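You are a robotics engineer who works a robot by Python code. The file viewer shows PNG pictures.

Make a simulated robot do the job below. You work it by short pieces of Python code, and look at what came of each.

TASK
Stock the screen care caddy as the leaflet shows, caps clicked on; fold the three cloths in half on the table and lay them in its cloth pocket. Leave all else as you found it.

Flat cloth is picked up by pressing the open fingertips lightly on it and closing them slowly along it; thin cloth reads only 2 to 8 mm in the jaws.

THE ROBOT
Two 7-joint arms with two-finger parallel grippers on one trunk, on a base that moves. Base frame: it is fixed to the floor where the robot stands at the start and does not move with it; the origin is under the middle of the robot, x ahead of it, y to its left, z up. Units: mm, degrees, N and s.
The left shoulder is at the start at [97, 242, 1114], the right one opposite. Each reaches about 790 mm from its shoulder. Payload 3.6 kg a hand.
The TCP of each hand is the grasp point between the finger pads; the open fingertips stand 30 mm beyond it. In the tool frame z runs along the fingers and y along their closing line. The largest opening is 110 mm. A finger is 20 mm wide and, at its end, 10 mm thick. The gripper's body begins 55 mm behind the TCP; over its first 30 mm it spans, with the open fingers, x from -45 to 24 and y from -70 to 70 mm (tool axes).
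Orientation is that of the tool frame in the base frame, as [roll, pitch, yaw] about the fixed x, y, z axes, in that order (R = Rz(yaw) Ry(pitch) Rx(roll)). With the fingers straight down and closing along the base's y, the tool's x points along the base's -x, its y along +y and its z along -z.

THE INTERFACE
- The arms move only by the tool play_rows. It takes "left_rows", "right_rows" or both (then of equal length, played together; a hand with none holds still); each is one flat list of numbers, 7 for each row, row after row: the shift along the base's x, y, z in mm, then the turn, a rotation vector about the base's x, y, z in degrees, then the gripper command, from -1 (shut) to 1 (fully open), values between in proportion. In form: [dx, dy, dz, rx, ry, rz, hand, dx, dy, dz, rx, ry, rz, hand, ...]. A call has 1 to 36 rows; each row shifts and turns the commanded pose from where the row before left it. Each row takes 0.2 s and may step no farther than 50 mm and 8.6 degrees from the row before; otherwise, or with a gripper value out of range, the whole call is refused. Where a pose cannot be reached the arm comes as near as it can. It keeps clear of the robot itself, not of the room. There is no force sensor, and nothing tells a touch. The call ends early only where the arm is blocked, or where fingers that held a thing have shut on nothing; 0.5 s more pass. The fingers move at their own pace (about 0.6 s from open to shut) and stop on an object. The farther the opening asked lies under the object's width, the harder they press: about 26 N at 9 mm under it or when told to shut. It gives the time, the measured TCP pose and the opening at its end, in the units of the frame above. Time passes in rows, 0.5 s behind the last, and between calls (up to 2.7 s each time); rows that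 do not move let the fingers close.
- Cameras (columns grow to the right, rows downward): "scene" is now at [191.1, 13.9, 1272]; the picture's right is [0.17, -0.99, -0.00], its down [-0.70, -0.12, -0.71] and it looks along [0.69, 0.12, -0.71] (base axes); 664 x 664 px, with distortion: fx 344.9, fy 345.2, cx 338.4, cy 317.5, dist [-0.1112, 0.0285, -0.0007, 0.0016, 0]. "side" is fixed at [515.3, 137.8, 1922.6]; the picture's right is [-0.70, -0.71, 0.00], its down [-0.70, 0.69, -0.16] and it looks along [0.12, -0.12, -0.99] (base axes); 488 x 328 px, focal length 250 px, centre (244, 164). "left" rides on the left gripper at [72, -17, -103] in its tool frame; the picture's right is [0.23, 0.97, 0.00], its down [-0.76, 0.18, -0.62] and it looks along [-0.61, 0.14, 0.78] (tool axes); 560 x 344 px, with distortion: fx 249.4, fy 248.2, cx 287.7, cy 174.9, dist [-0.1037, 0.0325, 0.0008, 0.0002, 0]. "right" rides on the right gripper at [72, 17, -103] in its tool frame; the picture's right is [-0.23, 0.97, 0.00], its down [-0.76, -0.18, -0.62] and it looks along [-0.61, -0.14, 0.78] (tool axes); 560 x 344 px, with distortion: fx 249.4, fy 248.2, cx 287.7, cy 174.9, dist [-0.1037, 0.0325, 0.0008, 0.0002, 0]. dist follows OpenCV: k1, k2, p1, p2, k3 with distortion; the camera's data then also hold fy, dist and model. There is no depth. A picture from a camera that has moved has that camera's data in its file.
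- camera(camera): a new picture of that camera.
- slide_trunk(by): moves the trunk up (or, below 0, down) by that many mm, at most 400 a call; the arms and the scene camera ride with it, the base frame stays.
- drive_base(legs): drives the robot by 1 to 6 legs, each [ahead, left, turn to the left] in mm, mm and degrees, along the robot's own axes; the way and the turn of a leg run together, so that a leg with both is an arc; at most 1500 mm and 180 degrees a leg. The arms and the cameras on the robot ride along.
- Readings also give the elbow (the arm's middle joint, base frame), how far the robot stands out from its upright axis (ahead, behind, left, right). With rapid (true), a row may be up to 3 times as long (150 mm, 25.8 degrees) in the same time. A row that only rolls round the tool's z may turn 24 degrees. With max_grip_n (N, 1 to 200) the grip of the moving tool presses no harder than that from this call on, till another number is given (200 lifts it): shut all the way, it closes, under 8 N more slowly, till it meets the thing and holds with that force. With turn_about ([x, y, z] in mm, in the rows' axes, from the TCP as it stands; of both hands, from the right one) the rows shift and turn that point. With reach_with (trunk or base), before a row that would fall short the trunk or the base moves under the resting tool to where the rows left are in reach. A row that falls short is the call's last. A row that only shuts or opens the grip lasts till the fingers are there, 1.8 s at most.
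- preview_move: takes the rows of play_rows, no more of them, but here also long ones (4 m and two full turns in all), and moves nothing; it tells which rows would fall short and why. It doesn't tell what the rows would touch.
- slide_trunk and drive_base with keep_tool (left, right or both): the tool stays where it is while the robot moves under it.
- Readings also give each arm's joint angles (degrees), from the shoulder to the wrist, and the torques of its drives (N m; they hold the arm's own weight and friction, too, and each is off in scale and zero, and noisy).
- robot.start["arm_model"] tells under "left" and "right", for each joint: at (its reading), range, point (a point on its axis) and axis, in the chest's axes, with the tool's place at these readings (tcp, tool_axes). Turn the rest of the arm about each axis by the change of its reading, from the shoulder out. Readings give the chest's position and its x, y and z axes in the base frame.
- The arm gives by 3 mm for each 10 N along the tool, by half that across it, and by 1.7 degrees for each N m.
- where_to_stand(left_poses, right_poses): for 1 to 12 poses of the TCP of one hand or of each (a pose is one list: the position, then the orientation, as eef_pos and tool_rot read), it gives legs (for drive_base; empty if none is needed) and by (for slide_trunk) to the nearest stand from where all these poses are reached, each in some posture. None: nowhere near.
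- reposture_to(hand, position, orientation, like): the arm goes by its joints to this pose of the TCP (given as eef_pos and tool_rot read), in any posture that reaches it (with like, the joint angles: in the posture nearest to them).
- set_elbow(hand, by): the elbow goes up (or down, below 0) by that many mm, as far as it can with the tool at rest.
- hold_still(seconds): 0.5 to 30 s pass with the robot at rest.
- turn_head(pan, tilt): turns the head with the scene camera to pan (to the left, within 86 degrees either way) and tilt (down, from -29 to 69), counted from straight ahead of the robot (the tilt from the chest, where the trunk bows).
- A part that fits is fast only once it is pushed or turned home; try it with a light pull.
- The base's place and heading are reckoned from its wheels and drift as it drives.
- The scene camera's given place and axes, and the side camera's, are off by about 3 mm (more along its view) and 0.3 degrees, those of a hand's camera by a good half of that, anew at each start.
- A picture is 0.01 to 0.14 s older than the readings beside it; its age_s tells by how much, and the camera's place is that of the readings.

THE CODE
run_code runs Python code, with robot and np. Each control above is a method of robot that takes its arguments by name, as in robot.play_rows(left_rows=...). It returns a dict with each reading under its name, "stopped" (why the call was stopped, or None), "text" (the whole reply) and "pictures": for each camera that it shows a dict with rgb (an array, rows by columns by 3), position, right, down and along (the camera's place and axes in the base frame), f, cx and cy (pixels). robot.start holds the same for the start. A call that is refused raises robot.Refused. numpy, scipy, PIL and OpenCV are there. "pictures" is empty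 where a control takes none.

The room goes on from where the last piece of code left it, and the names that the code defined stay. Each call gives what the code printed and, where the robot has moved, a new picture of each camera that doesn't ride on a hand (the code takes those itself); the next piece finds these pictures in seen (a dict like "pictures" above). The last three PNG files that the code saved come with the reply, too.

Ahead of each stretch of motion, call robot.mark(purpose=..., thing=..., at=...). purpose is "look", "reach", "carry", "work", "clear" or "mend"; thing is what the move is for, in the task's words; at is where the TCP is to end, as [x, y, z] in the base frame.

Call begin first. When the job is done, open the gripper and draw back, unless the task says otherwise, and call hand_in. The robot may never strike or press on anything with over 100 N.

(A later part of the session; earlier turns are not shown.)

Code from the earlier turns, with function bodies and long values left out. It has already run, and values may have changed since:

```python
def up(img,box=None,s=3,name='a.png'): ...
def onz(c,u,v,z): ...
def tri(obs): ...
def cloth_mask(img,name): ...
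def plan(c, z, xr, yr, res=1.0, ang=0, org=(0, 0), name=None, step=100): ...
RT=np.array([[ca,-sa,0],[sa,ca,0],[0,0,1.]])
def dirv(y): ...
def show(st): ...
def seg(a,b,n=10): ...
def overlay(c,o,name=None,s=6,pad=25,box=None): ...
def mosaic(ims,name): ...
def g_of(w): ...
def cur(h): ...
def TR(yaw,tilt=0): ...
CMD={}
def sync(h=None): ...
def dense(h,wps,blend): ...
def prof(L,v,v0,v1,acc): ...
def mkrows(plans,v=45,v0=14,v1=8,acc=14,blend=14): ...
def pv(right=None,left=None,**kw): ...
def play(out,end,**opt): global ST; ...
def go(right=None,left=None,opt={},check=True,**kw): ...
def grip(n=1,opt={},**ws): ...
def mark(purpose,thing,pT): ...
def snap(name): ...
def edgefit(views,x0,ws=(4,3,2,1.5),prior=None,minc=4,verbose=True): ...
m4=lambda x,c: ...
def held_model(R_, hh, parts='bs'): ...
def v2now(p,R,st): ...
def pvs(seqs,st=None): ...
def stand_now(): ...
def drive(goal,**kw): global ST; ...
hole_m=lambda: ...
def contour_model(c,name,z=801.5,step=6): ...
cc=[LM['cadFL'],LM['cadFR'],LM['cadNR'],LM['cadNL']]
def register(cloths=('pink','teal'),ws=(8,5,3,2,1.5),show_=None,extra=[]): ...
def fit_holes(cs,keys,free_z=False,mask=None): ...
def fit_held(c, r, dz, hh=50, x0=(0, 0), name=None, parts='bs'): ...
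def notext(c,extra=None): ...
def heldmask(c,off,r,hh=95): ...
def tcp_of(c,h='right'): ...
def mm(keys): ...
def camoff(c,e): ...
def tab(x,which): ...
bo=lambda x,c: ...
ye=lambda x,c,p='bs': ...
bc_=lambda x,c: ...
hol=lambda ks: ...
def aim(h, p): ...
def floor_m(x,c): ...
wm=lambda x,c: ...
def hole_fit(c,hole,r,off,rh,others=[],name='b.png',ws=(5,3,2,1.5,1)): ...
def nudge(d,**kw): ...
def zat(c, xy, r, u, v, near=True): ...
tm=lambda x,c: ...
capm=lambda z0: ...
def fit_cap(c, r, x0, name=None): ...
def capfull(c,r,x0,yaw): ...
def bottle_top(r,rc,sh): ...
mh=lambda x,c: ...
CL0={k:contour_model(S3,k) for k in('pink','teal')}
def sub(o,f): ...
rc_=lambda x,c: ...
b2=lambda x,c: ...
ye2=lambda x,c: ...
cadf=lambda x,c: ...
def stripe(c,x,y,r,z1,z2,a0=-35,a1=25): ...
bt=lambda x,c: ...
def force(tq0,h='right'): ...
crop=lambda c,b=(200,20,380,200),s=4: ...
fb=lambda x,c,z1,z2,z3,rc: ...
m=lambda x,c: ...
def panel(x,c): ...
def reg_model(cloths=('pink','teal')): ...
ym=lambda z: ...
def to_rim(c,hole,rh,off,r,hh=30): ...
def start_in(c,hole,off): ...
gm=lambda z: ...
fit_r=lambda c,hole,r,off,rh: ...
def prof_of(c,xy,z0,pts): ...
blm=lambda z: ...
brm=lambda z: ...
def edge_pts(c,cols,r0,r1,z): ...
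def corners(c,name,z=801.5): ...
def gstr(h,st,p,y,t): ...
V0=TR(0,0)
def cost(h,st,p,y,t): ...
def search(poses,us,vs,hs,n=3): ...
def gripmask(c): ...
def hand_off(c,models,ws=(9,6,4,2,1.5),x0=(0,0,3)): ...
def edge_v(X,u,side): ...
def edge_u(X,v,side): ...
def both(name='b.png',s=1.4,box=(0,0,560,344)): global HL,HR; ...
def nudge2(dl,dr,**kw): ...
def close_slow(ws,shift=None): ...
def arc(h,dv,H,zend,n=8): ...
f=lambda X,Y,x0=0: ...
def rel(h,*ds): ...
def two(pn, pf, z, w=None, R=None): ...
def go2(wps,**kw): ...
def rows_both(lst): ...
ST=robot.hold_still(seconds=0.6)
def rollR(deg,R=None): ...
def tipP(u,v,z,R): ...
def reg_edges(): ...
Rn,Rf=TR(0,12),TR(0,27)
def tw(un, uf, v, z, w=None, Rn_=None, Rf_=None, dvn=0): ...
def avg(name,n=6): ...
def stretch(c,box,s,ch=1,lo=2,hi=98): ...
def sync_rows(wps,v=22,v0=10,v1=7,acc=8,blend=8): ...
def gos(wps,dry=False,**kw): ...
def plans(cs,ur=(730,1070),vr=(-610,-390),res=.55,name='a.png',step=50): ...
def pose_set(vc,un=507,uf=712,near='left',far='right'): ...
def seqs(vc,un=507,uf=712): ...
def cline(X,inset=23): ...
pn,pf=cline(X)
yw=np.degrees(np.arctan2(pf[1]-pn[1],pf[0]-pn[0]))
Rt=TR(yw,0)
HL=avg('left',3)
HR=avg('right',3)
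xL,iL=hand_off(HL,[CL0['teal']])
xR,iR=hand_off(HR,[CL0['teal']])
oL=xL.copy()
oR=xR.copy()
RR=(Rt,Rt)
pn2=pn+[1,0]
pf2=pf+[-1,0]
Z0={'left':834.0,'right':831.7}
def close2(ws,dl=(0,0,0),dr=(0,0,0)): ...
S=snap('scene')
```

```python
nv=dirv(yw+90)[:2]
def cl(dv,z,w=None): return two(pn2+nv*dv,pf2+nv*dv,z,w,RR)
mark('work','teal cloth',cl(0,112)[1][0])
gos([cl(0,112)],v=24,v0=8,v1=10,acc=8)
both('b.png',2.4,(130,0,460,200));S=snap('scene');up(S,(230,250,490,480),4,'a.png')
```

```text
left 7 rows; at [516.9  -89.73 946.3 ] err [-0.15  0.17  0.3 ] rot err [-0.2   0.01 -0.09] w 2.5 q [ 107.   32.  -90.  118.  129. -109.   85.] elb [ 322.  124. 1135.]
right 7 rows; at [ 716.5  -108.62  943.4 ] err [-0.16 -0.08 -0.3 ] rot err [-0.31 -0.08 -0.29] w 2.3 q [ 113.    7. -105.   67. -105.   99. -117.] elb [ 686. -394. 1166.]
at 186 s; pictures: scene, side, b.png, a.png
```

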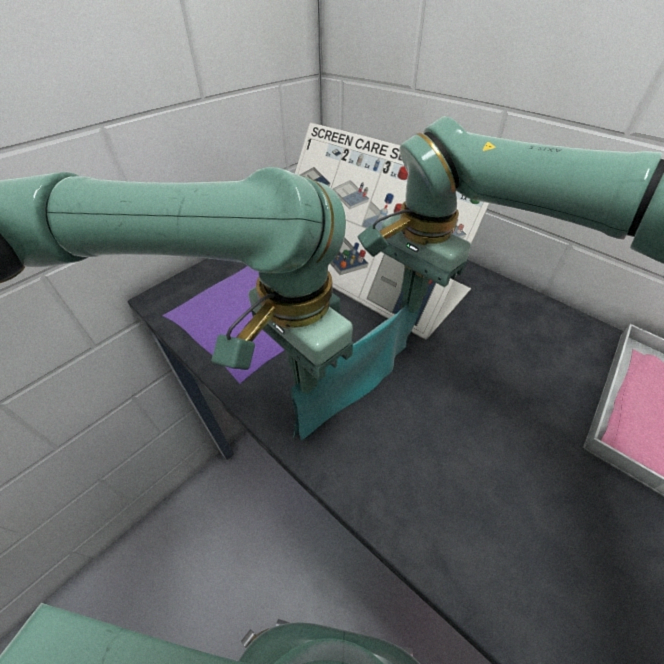

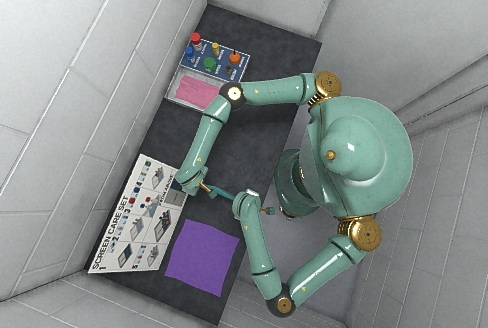

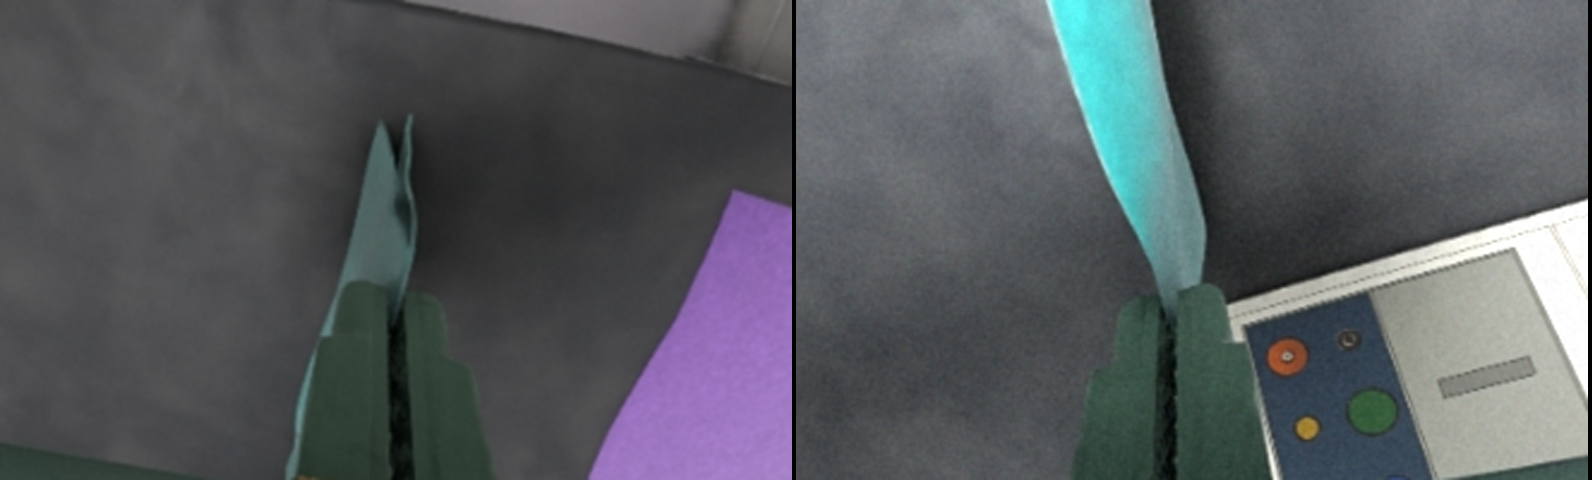

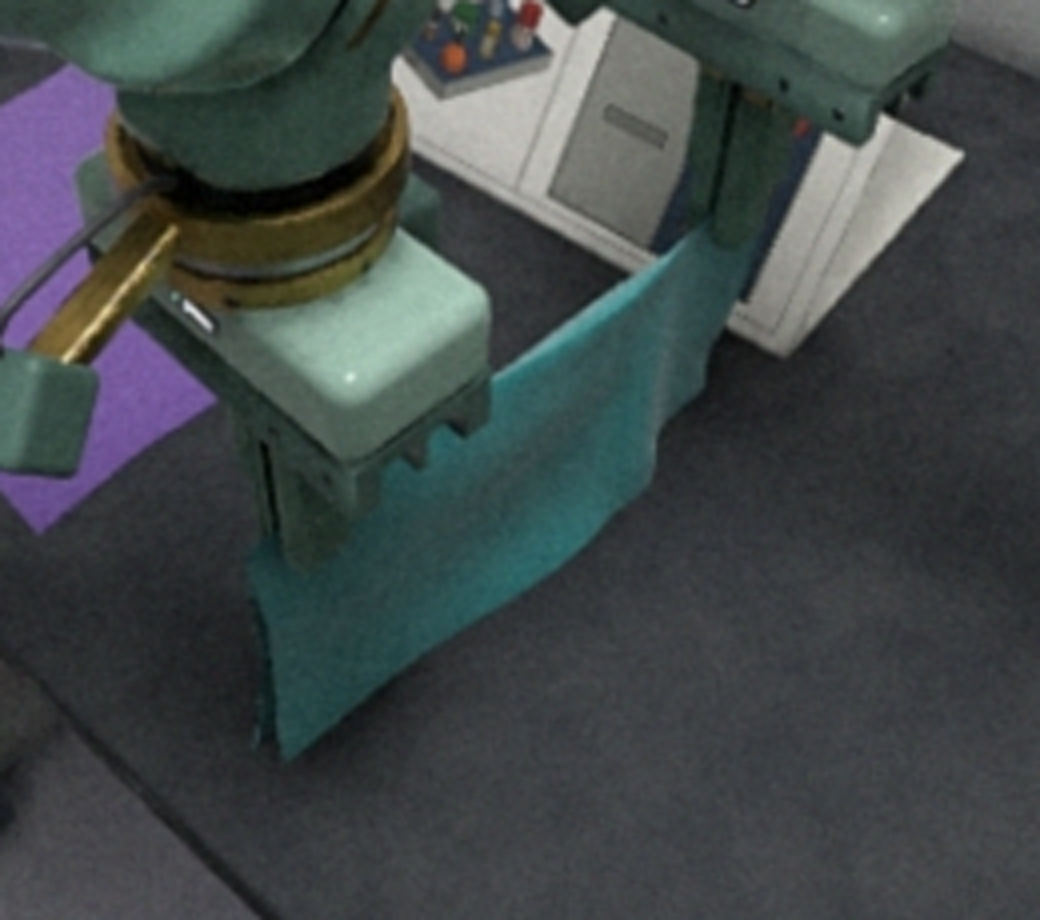

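```python
print(tri([(HL,130+381/2.4-.5,121/2.4-.5),(S,230+284/4-.5,250+762/4-.5)]))
print(tri([(HL,130+411/2.4-.5,115/2.4-.5),(S,230+254/4-.5,250+745/4-.5)]))
for px in[(284,762),(420,660),(560,567),(648,487),(704,388)]:
    print(px,onz(S,230+px[0]/4-.5,250+px[1]/4-.5,801),onz(S,230+px[0]/4-.5,250+px[1]/4-.5,815))
print(CMD['left'][0]-oL,CMD['right'][0]-oR)
```

```text
(array([490.61, -91.81, 792.23]), [2.3, 2.3])
(array([485.97, -80.81, 797.12]), [1.9, 1.9])
(284, 762) [485.98 -95.08 801.  ] [ 482.26 -100.72  815.  ]
(420, 660) [ 549.89 -103.39  801.  ] [ 544.28 -108.79  815.  ]
(560, 567) [ 618.29 -116.88  801.  ] [ 610.66 -121.88  815.  ]
(648, 487) [ 673.94 -119.79  801.  ] [ 664.66 -124.7   815.  ]
(704, 388) [ 734.96 -106.28  801.  ] [ 723.88 -111.59  815.  ]
[511.67 -95.19 944.59] [ 717.08 -108.73  939.7 ]
at 186 s; pictures: none, as the robot has not moved
```

```python
mark('work','teal cloth',cl(-145,8)[1][0])
gos([cl(-14,115),cl(-38,108),cl(-72,70),cl(-112,30),cl(-145,8)],v=23,v0=10,v1=7,acc=8,blend=8)
both('b.png',1.4);S=snap('scene');up(S,(230,290,490,520),4,'a.png')
```

```text
left 10 rows; at [ 507.14 -234.91  842.5 ] err [-0.48 -0.31  0.5 ] rot err [-0.21 -0.09  0.01] w 2.5 q [  94.    8.  -99.  116.  110. -102.  104.] elb [ 412.   37. 1065.]
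right 10 rows; at [ 706.65 -253.22  838.8 ] err [-0.57  0.02 -0.9 ] rot err [-0.1   0.01 -0.19] w 2.5 q [ 105.   33. -109.  102. -117.   86. -100.] elb [ 732. -528. 1116.]
at 188 s; pictures: scene, side, b.png, a.png
```

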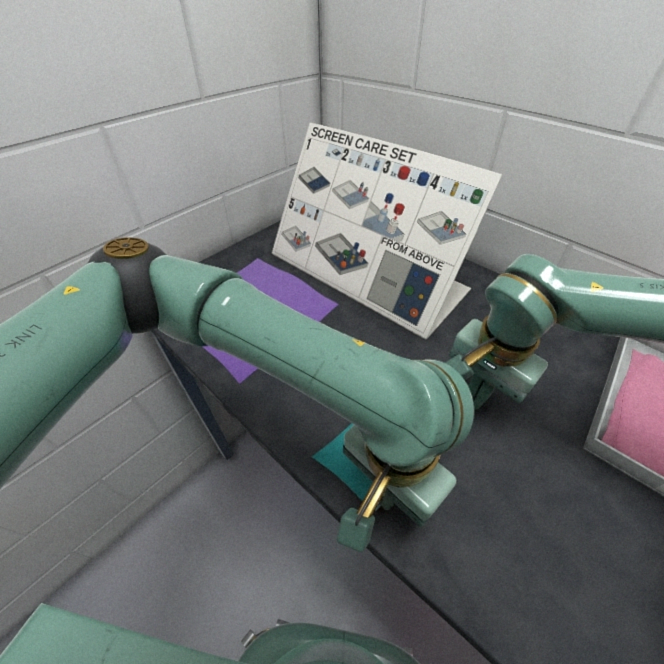

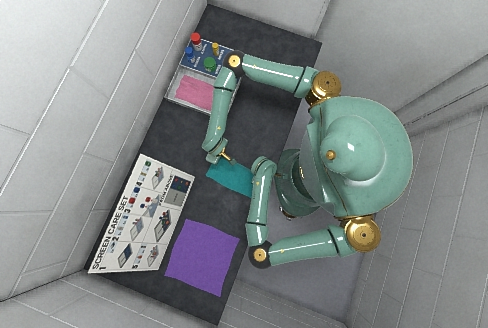

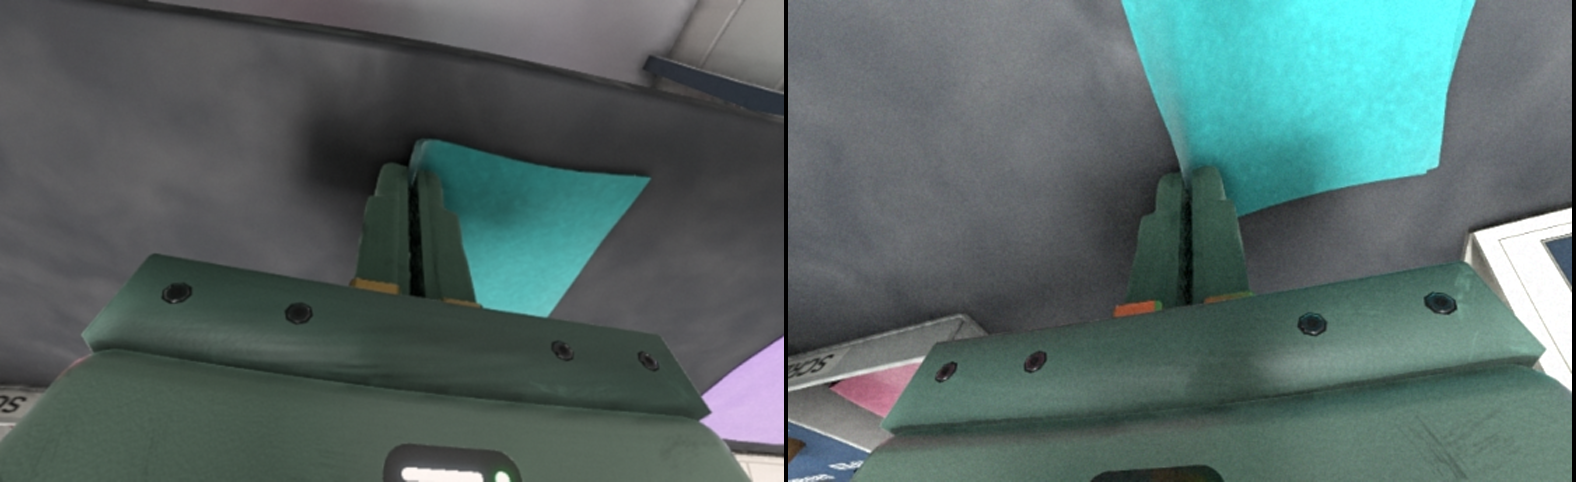

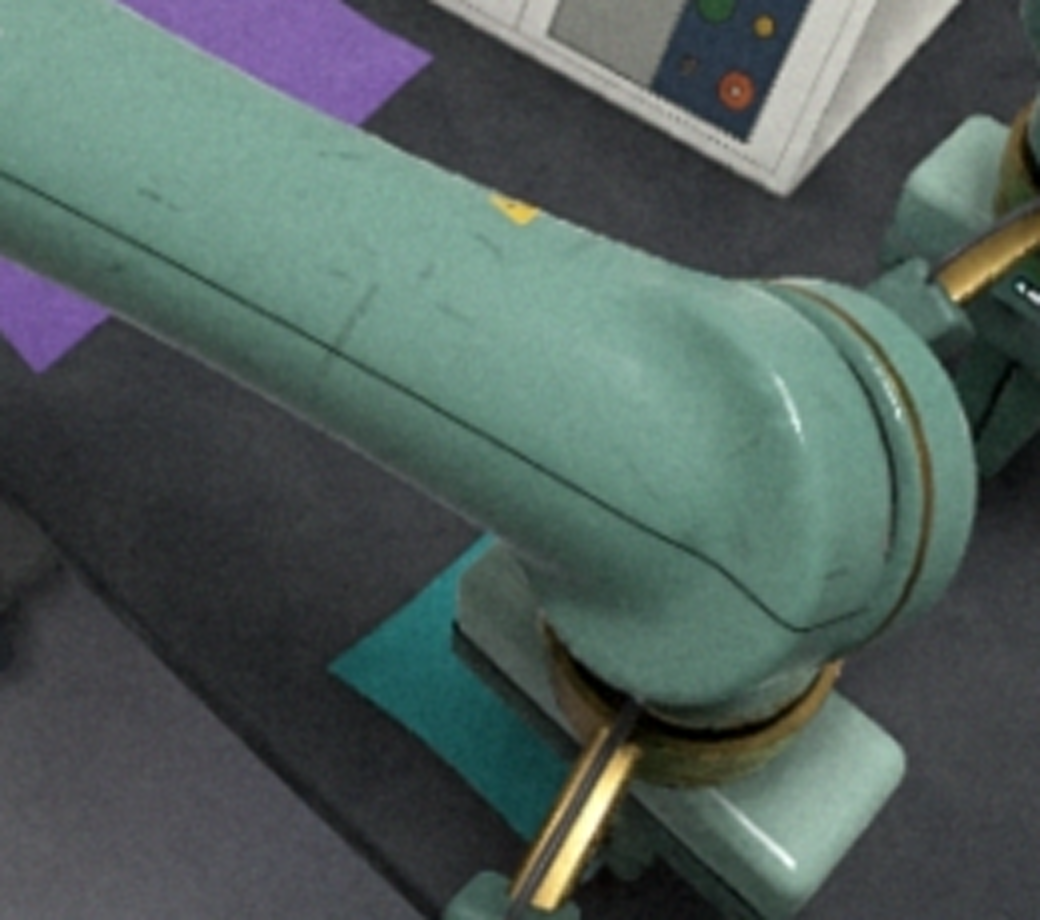

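```python
mark('clear','teal cloth',CMD['right'][0]+[0,-10,22])
rows_both([((0,-3,0),14),((0,-4,2),28),((0,-3,7),34),((0,0,9),34),((0,0,4),34)])
both('b.png',2.4,(130,20,460,220));D=snap('side');plans(((HL,804),(HR,803),(D,802)),(450,780),(-310,-90),.55)
```

```text
left 5 rows; at [ 507.61 -244.87  864.2 ] err [-0.01 -0.27  0.2 ] rot err [-0.2   0.01 -0.09] w 33.5 q [  98.    6.  -98.  116.  114. -102.  106.] elb [ 420.   29. 1084.]
right 5 rows; at [ 706.56 -263.49  861.1 ] err [-0.66 -0.25 -0.6 ] rot err [-0.19  0.11 -0.19] w 34.5 q [ 108.   36. -108.  105. -116.   89. -101.] elb [ 732. -540. 1130.]
at 190 s; pictures: scene, side, b.png, t.png, a.png
```

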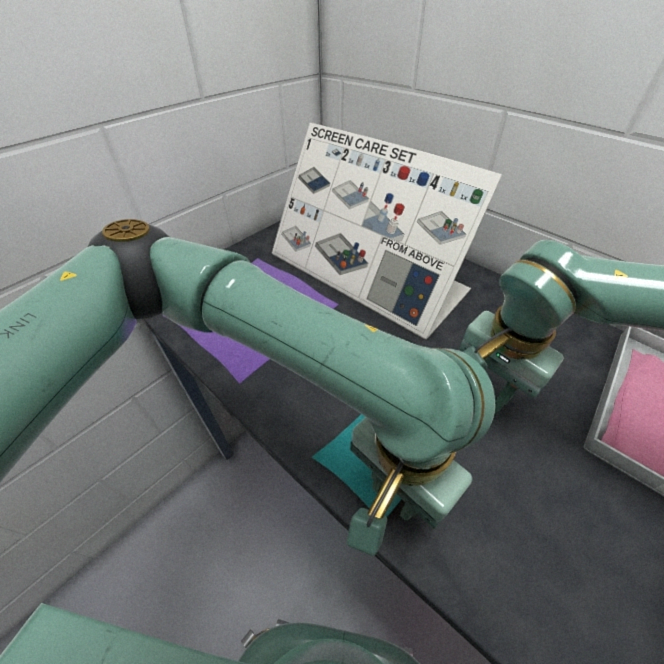

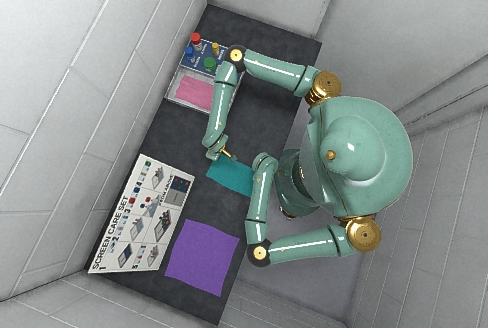

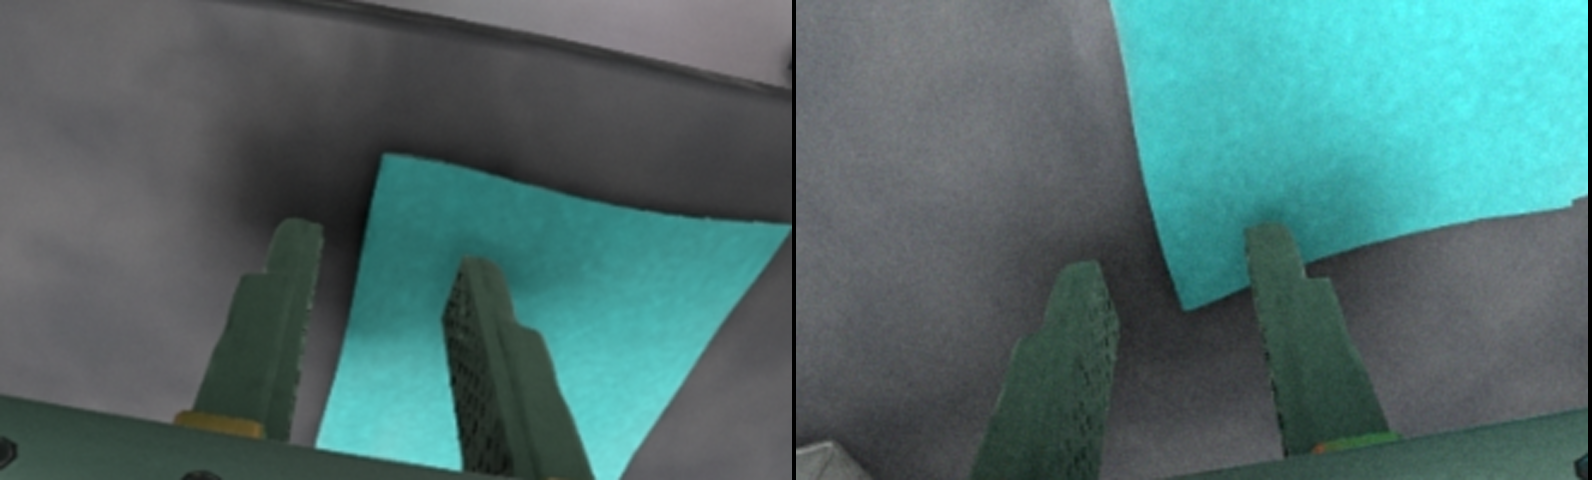

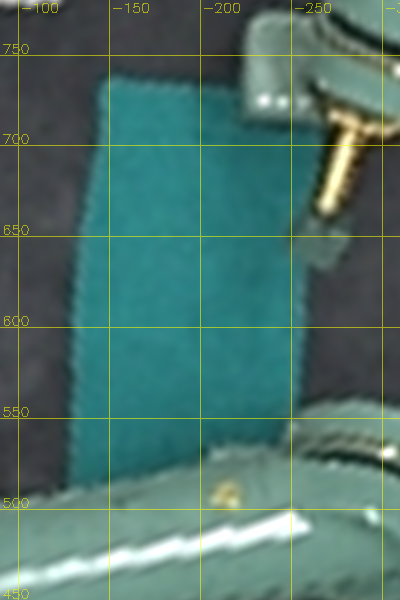

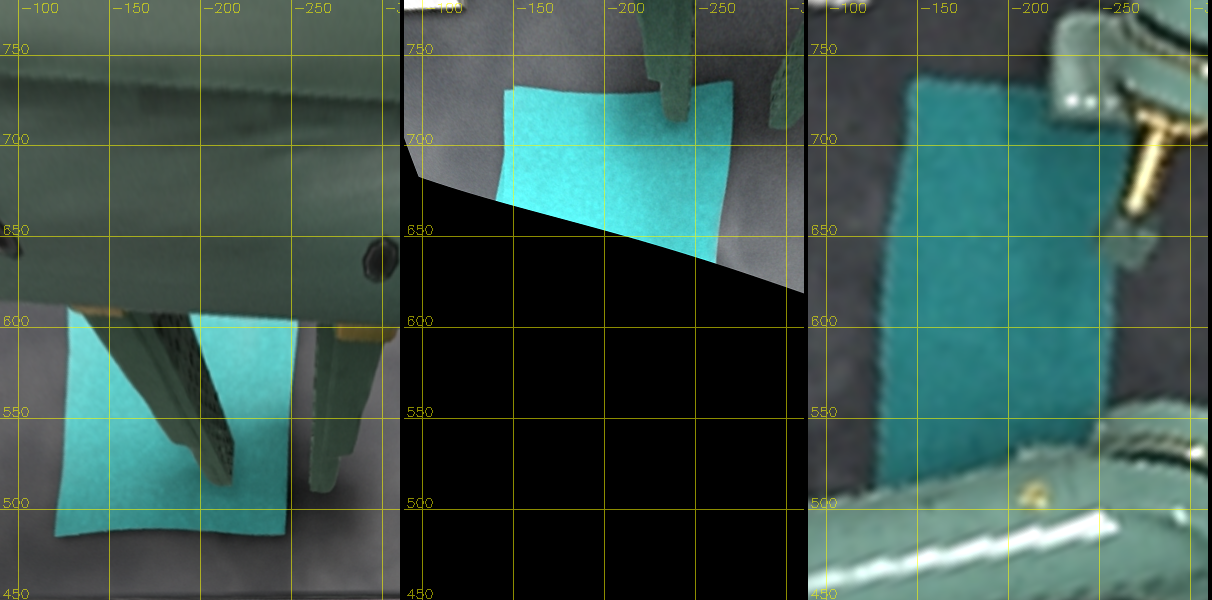

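```python
def cmask(c,name):
    return cloth_mask(c['rgb'],name)
def crease_v(c,name,u,z,vr):
    im=plan(c,z,(u-6,u+6),vr,0.25,0,step=0).astype(float).mean(0)
    sat=im.max(1)-im.min(1);k=np.where(sat>0.5*np.percentile(sat,85))[0]
    return vr[1]-k.max()*.25,vr[1]-k.min()*.25
vn=crease_v(HL,'teal',500,805,(-262,-215))[0];vf=crease_v(HR,'teal',704,804,(-285,-250))[0];print(vn,vf,CMD['left'][0],CMD['right'][0])
Rr=rollR(3,Rt)
def repinch_pose(un,vn,uf,vf,z,R,w=33,gap=3.5):
    return ((np.array([un,vn-gap+w/2-1.6,Z0['left']+z]),R,g_of(w)),(np.array([uf,vf-gap+w/2-1.6,Z0['right']+z]),R,g_of(w)))
W=[repinch_pose(509,vn-.4,708,vf,14,Rr,34),repinch_pose(509,vn-.4,708,vf,-2.4,Rr,34)]
mark('reach','teal cloth',W[-1][1][0])
gos(W,v=13,v0=9,v1=4,acc=6,blend=5)
both('b.png',2.4,(130,20,460,220))
```

```text
-247.25 -269.5 [ 507.61 -244.6   864.  ] [ 707.22 -263.24  861.7 ]
left 4 rows; at [ 509.25 -236.34  833.9 ] err [ 0.25 -0.59  2.3 ] rot err [ 0.1  -0.1   0.01] w 33.4 q [  95.    6. -102.  114.  110. -102.  106.] elb [ 420.   25. 1070.]
right 4 rows; at [ 707.56 -257.51  831.4 ] err [-0.44  0.09  2.1 ] rot err [ 0.09 -0.2  -0.19] w 34.3 q [ 103.   36. -108.  104. -119.   83.  -98.] elb [ 732. -542. 1109.]
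at 191 s; pictures: scene, side, b.png
```

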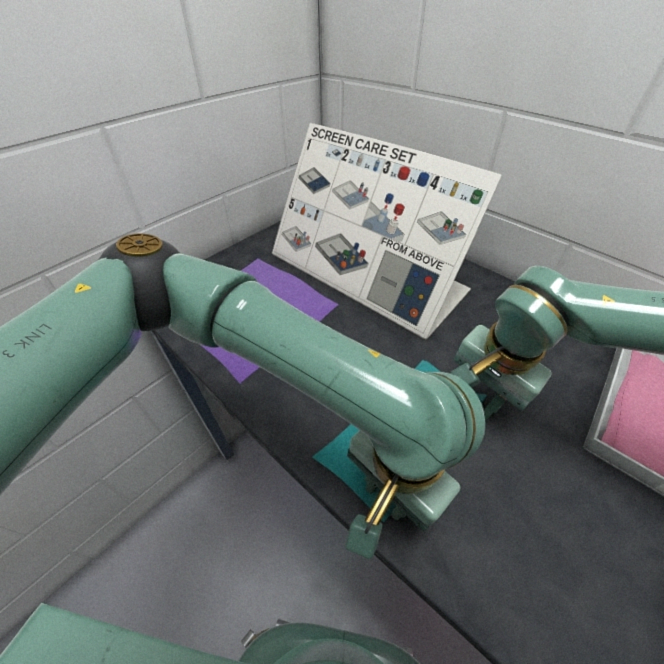

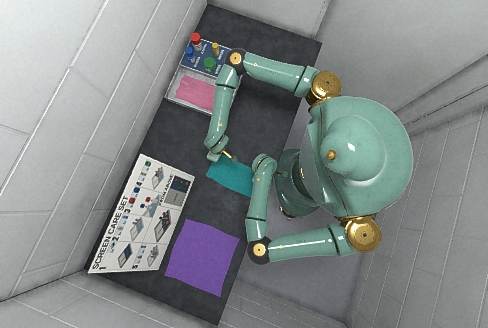

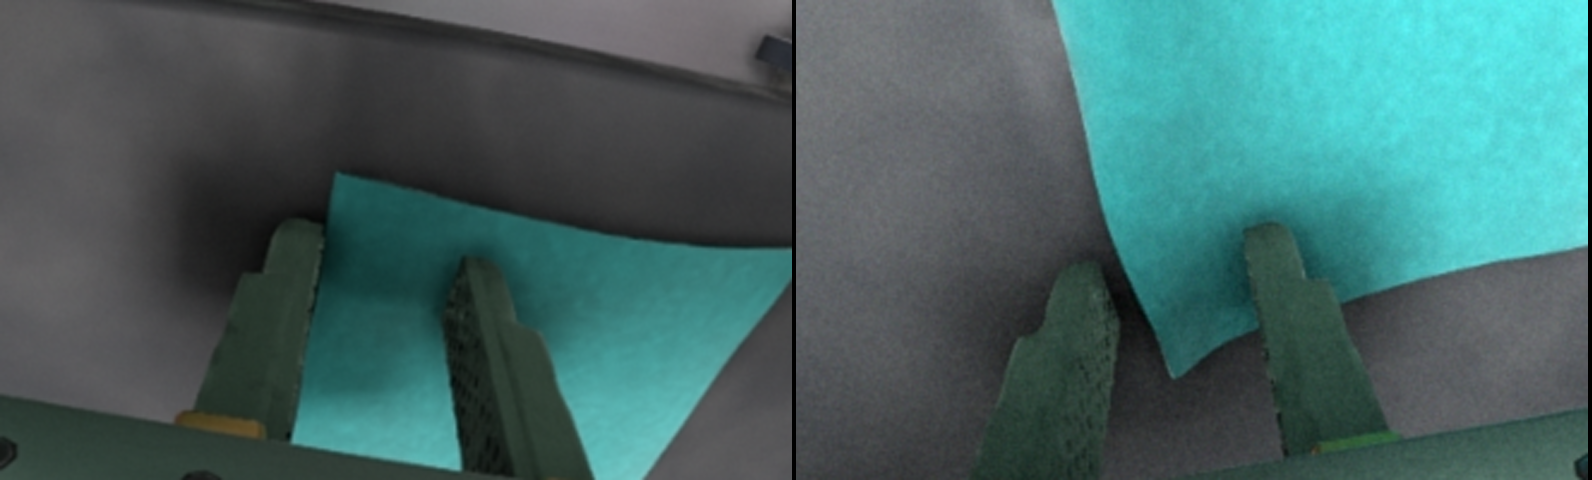

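```python
rows_both([((0,2.5,0),29),((0,2.5,0),24),((0,3,0),18),((0,3,0),12),((0,3,0),6),((0,1.5,0),0),((0,0,0),0)])
both('b.png',2.4,(130,20,460,220));D=snap('side');plans(((HL,804),(HR,803),(D,802)),(450,780),(-310,-90),.55)
```

```text
left 7 rows; at [ 509.45 -222.97  833.8 ] err [ 0.45 -2.72  2.2 ] rot err [-0.21 -0.28  0.11] w 6.6 q [  94.    8. -101.  115.  109. -103.  104.] elb [ 411.   37. 1066.]
right 7 rows; at [ 705.8  -243.64  831.7 ] err [-2.2  -1.54  2.4 ] rot err [-0.29  0.12 -0.19] w 7.8 q [ 103.   33. -108.  102. -118.   83.  -98.] elb [ 732. -527. 1108.]
at 194 s; pictures: scene, side, b.png, t.png, a.png
```

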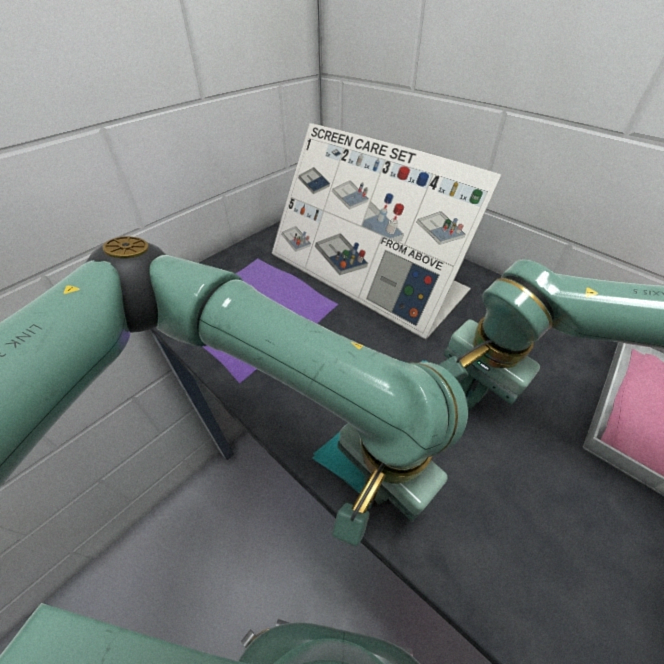

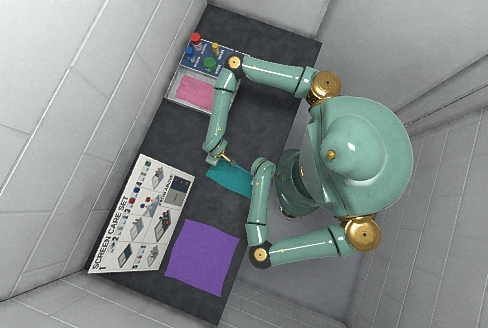

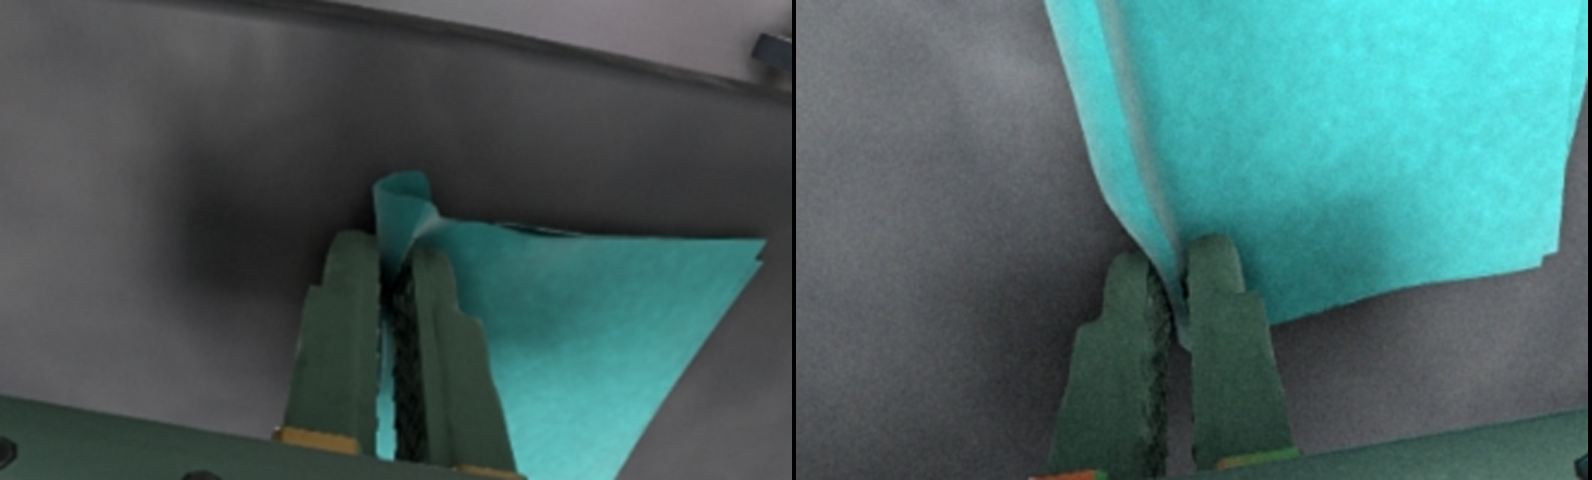

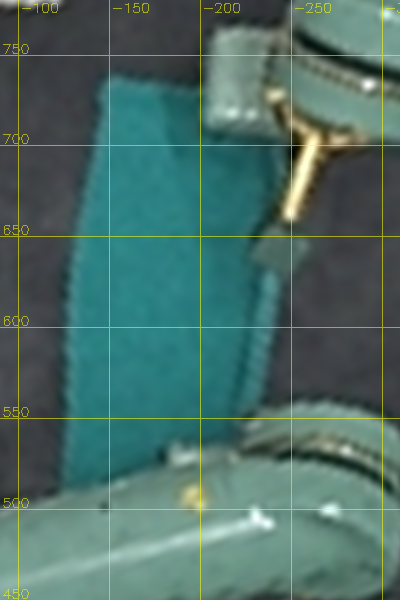

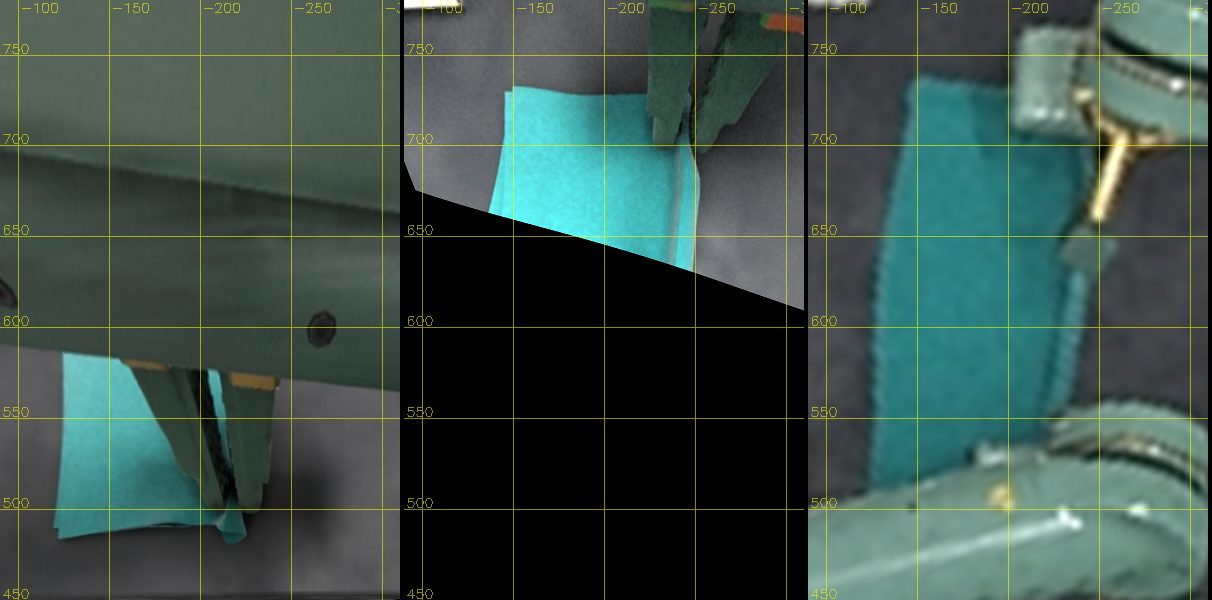

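```python
K2=(264,-515,15)
L_=CMD['left'][0].copy();R_=CMD['right'][0].copy();print(np.linalg.norm((L_-oL-R_+oR)[:2]))
a=v2now((640,-372,985),V0,K2);b=v2now((836,-377,983),V0,K2);print(a[0],b[0])
sp=205.
def tw(un,uf,v,z,w=None,Rn_=None,Rf_=None,dvn=0):
    a=Rn if Rn_ is None else Rn_;b=Rf if Rf_ is None else Rf_
    g=None if w is None else g_of(w)
    return ((tipP(un,v+dvn,z+2,a),a,g),(tipP(uf,v,z,b),b,g))
W=[tw(797,997,-375,925),tw(797,997,-535,820),tw(770,970,-520,930)]
print(pvs({'left':[w[0][:2] for w in W],'right':[w[1][:2] for w in W]},K2))
mid=((L_+[0,30,62],Rt),(R_+[0,42,62],Rt))
mid=((L_+(a[0]-L_)*[.33,.33,.45],None),(R_+(b[0]-R_)*[.33,.33,.45],None))
out=gos([mid,(a,b)],dry=True,v=30,v0=8,v1=12,acc=10,blend=15)
pl=L_+np.cumsum(out['left'][:,:3],0)@RT;pr=R_+np.cumsum(out['right'][:,:3],0)@RT
print(np.round(np.linalg.norm((pl-oL-pr+oR),axis=1),1))
```

```text
205.49213645385953
[ 523.44 -150.63  985.  ] [711.88 -96.47 983.  ]
ok
10 rows ok
[205.1 204.1 202.9 201.8 201.  200.6 200.8 201.6 202.5 203.1]
at 194 s; pictures: scene, side
```

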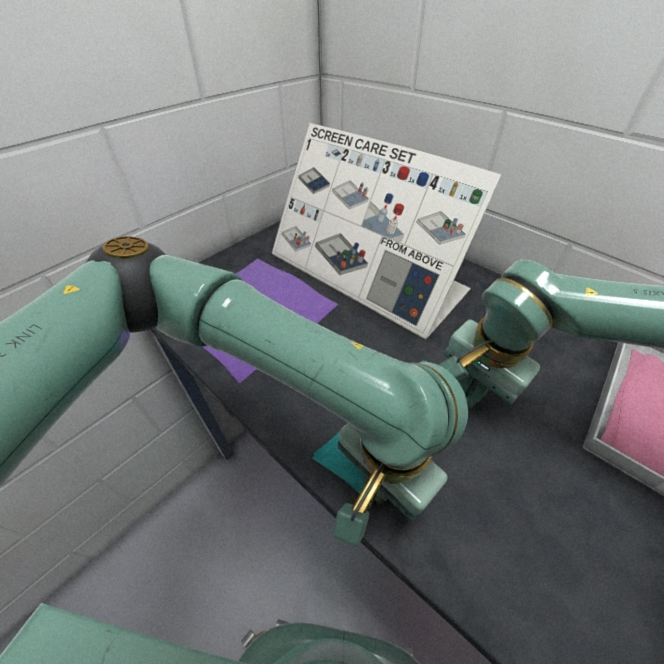

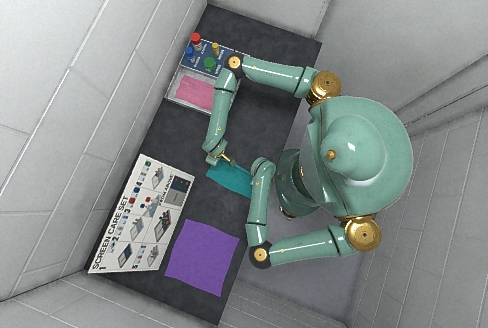

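```python
mark('carry','teal cloth',b[0])
gos([mid,(a,b)],v=30,v0=8,v1=12,acc=10,blend=15)
both('b.png',2.4,(130,0,460,200));S=snap('scene');up(S,(260,240,500,460),4,'a.png')
```

```text
left 10 rows; at [ 523.84 -150.59  985.6 ] err [0.41 0.04 0.6 ] rot err [ 0.16 -0.16 -0.11] w 2.3 q [ 116.   21.  -93.  116.  136. -105.  112.] elb [ 360.   87. 1187.]
right 10 rows; at [710.36 -96.38 982.3 ] err [-1.51  0.09 -0.7 ] rot err [-0.19 -0.06 -0.01] w 2.7 q [ 117.    4. -105.   63. -102.  102. -141.] elb [ 673. -383. 1189.]
at 198 s; pictures: scene, side, b.png, a.png
```

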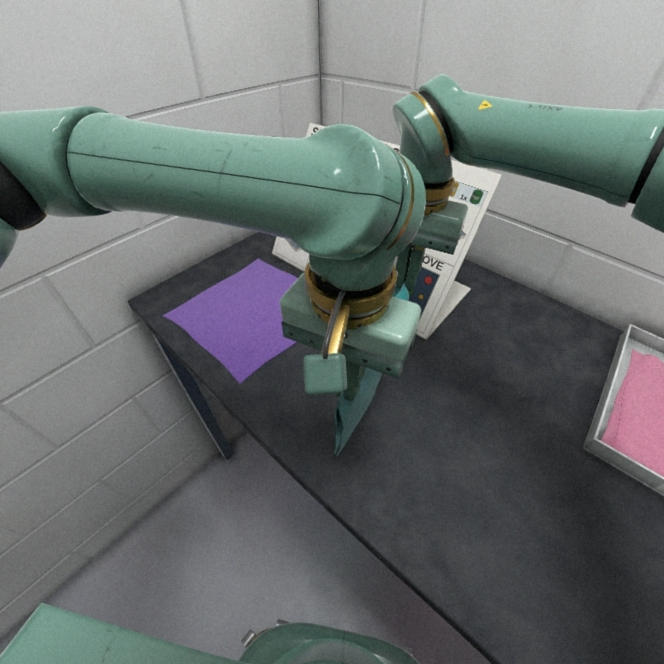

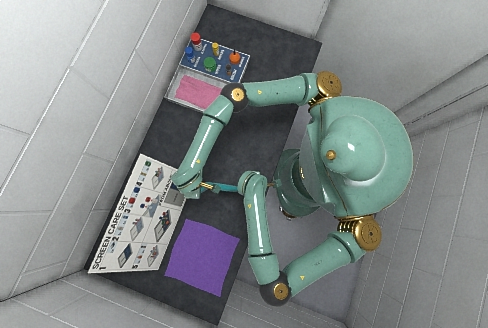

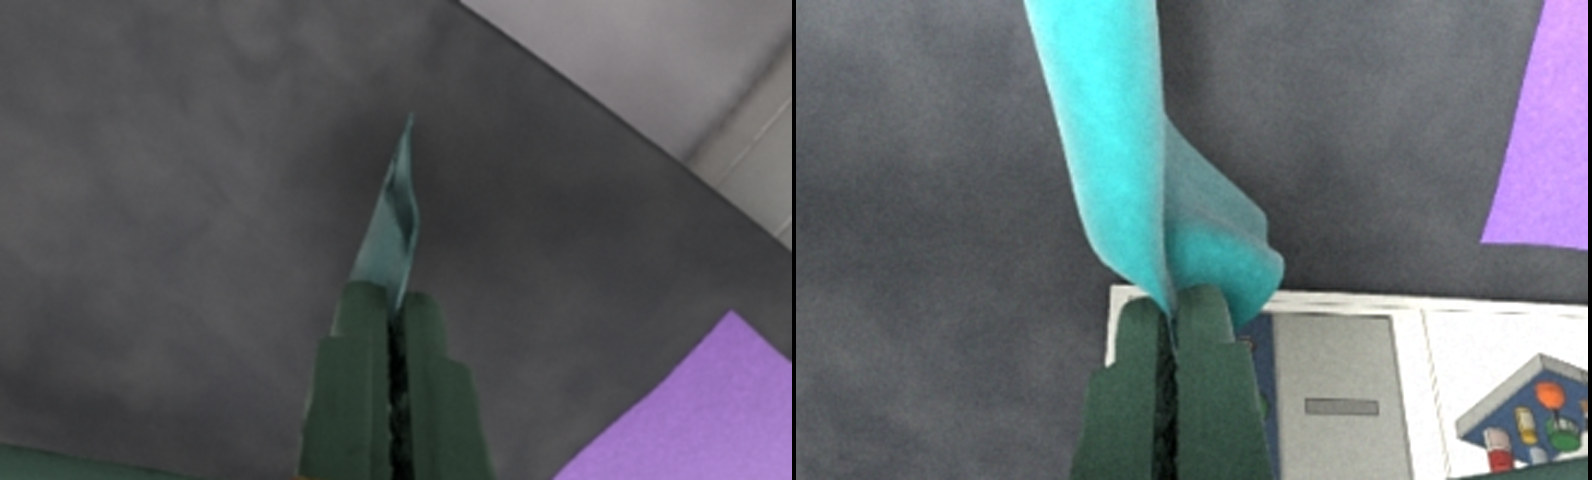

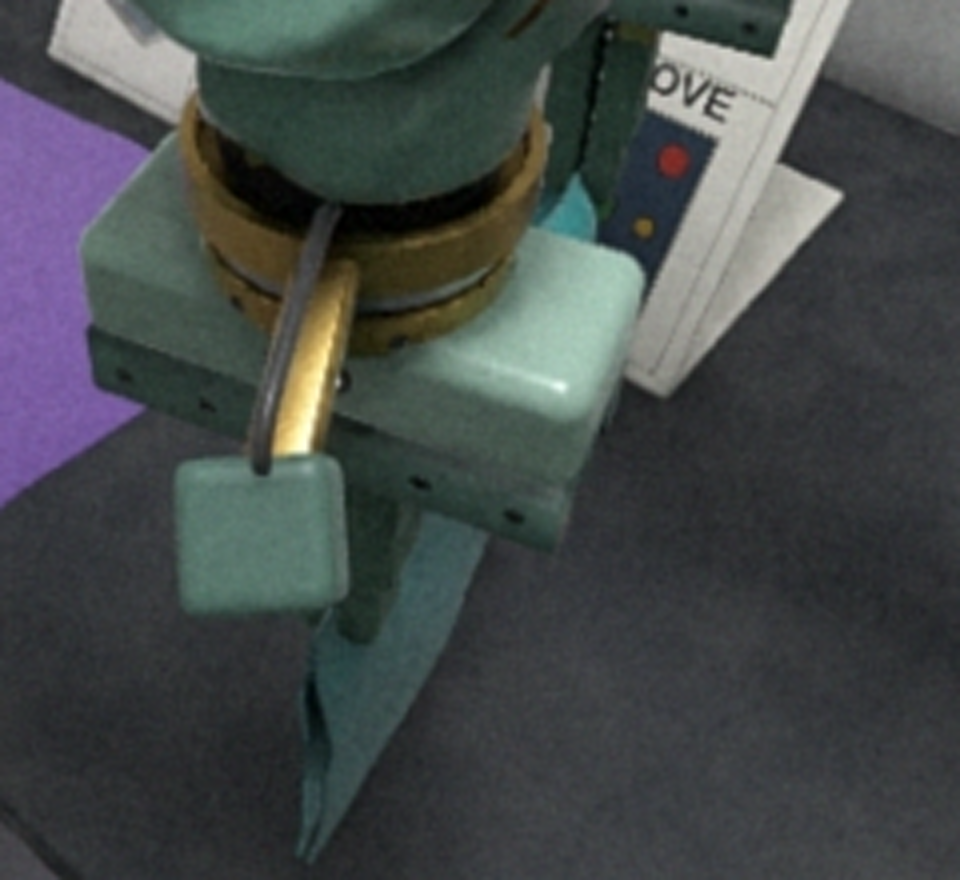

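```python
print(tri([(HL,130+411/2.4-.5,113/2.4-.5),(S,260+305/4-.5,240+862/4-.5)]))
S0=avg('scene',3)
CL0['purple_old']=CL0.get('purple')
mark('carry','teal cloth',(836,-377,983))
drive(K2)
show(ST)
S=snap('scene');both('b.png')
overlay(S,reg_model(()),'a.png',1.6,box=(0,0,664,664));
```

```text
(array([ 497.54, -151.09,  817.17]), [2.2, 2.2])
leg [   4.37 -129.44  -17.5 ] stopped None stand [ 264.28 -516.58   15.5 ] R [ 833.39 -374.35  982.2 ] L [ 638.47 -371.43  985.  ]
t 199.6 stopped None
left T [ 638.47 -371.43  985.  ] yaw 0.4 tilt 0.2 roll 0.2 w 2.3 q [ 116.   21.  -93.  116.  136. -105.  112.] elb [ 550.41  -94.94 1186.9 ]
right T [ 833.39 -374.35  982.2 ] yaw 0.4 tilt 0.0 roll -0.1 w 2.7 q [ 117.    4. -105.   63. -102.  102. -141.] elb [ 714.17 -637.08 1188.9 ]
base [ 264.63 -518.35] 15.1 chest [ 339.21 -495.8  1119.2 ] bow 12.4
at 202 s; pictures: scene, side, b.png, a.png
```

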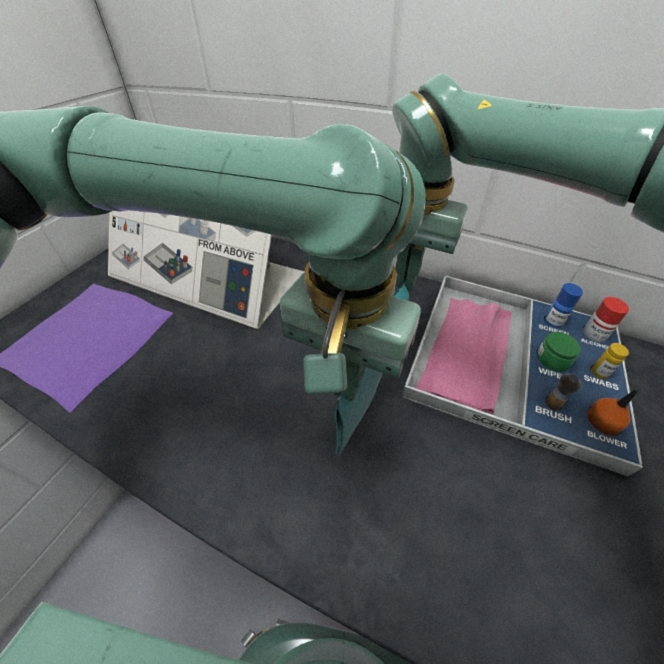

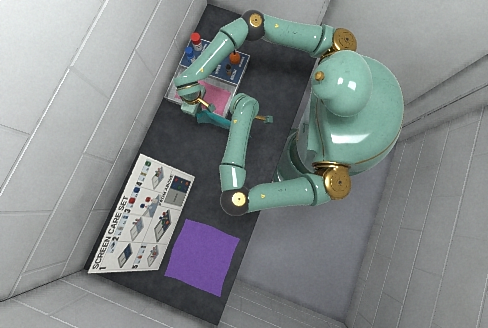

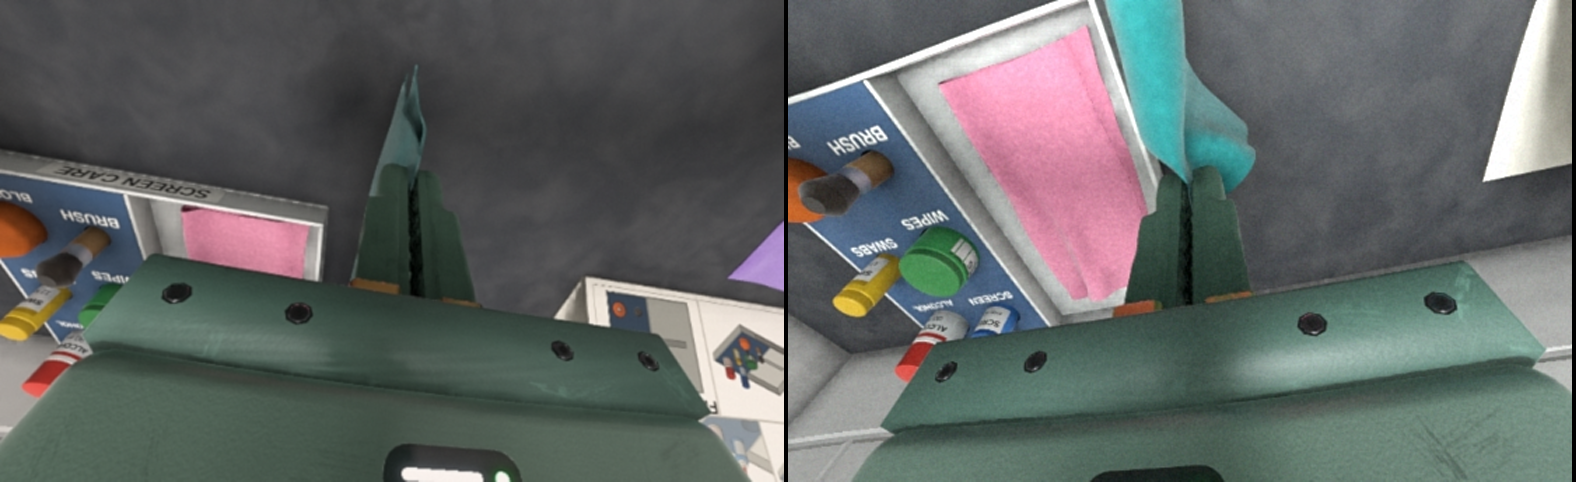

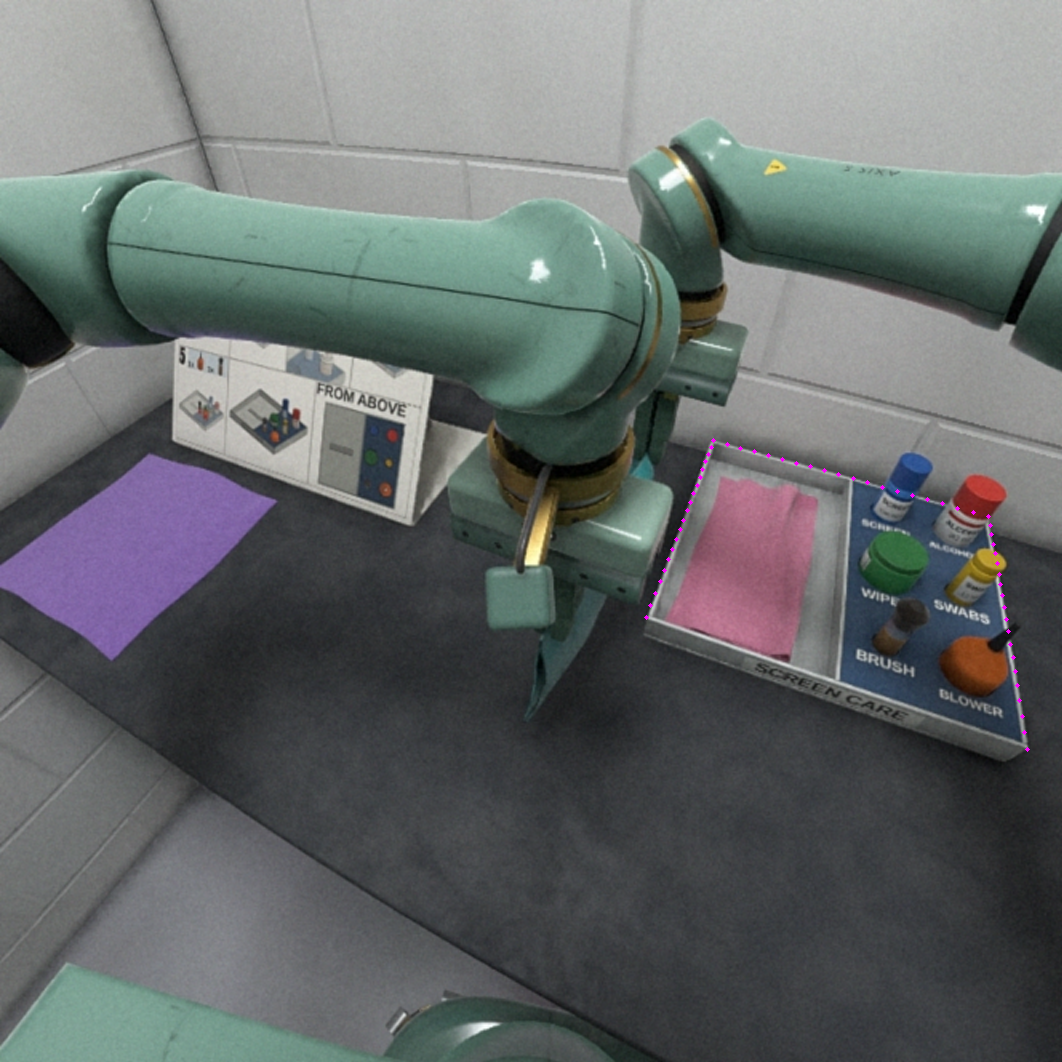

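```python
Xp,Tp=contour_model(S0,'purple');k=~((Xp[:,0]>560)&(Xp[:,1]<150));CL0['purple']=(Xp[k],Tp[k])
S=register(cloths=('purple',),show_='a.png')
D=avg('side',4);up(D,(160,70,280,160),9,'b.png')
HR=avg('right',3);HL=avg('left',3)
x,im=hand_off(HR,[seg(cc[i],cc[(i+1)%4],10) for i in range(4)]);print(x)
plans(((HR,808),(S,805)),name='c.png')
```

```text
n 85 inl 54 med 0.48
drift step [-0.08 -1.75  0.13] stand [ 263.49 -518.14   15.63]
  n 10 inl 8 med 0.18
[-2.48 -1.98  5.82]
at 202 s; pictures: b.png, t.png, c.png
```

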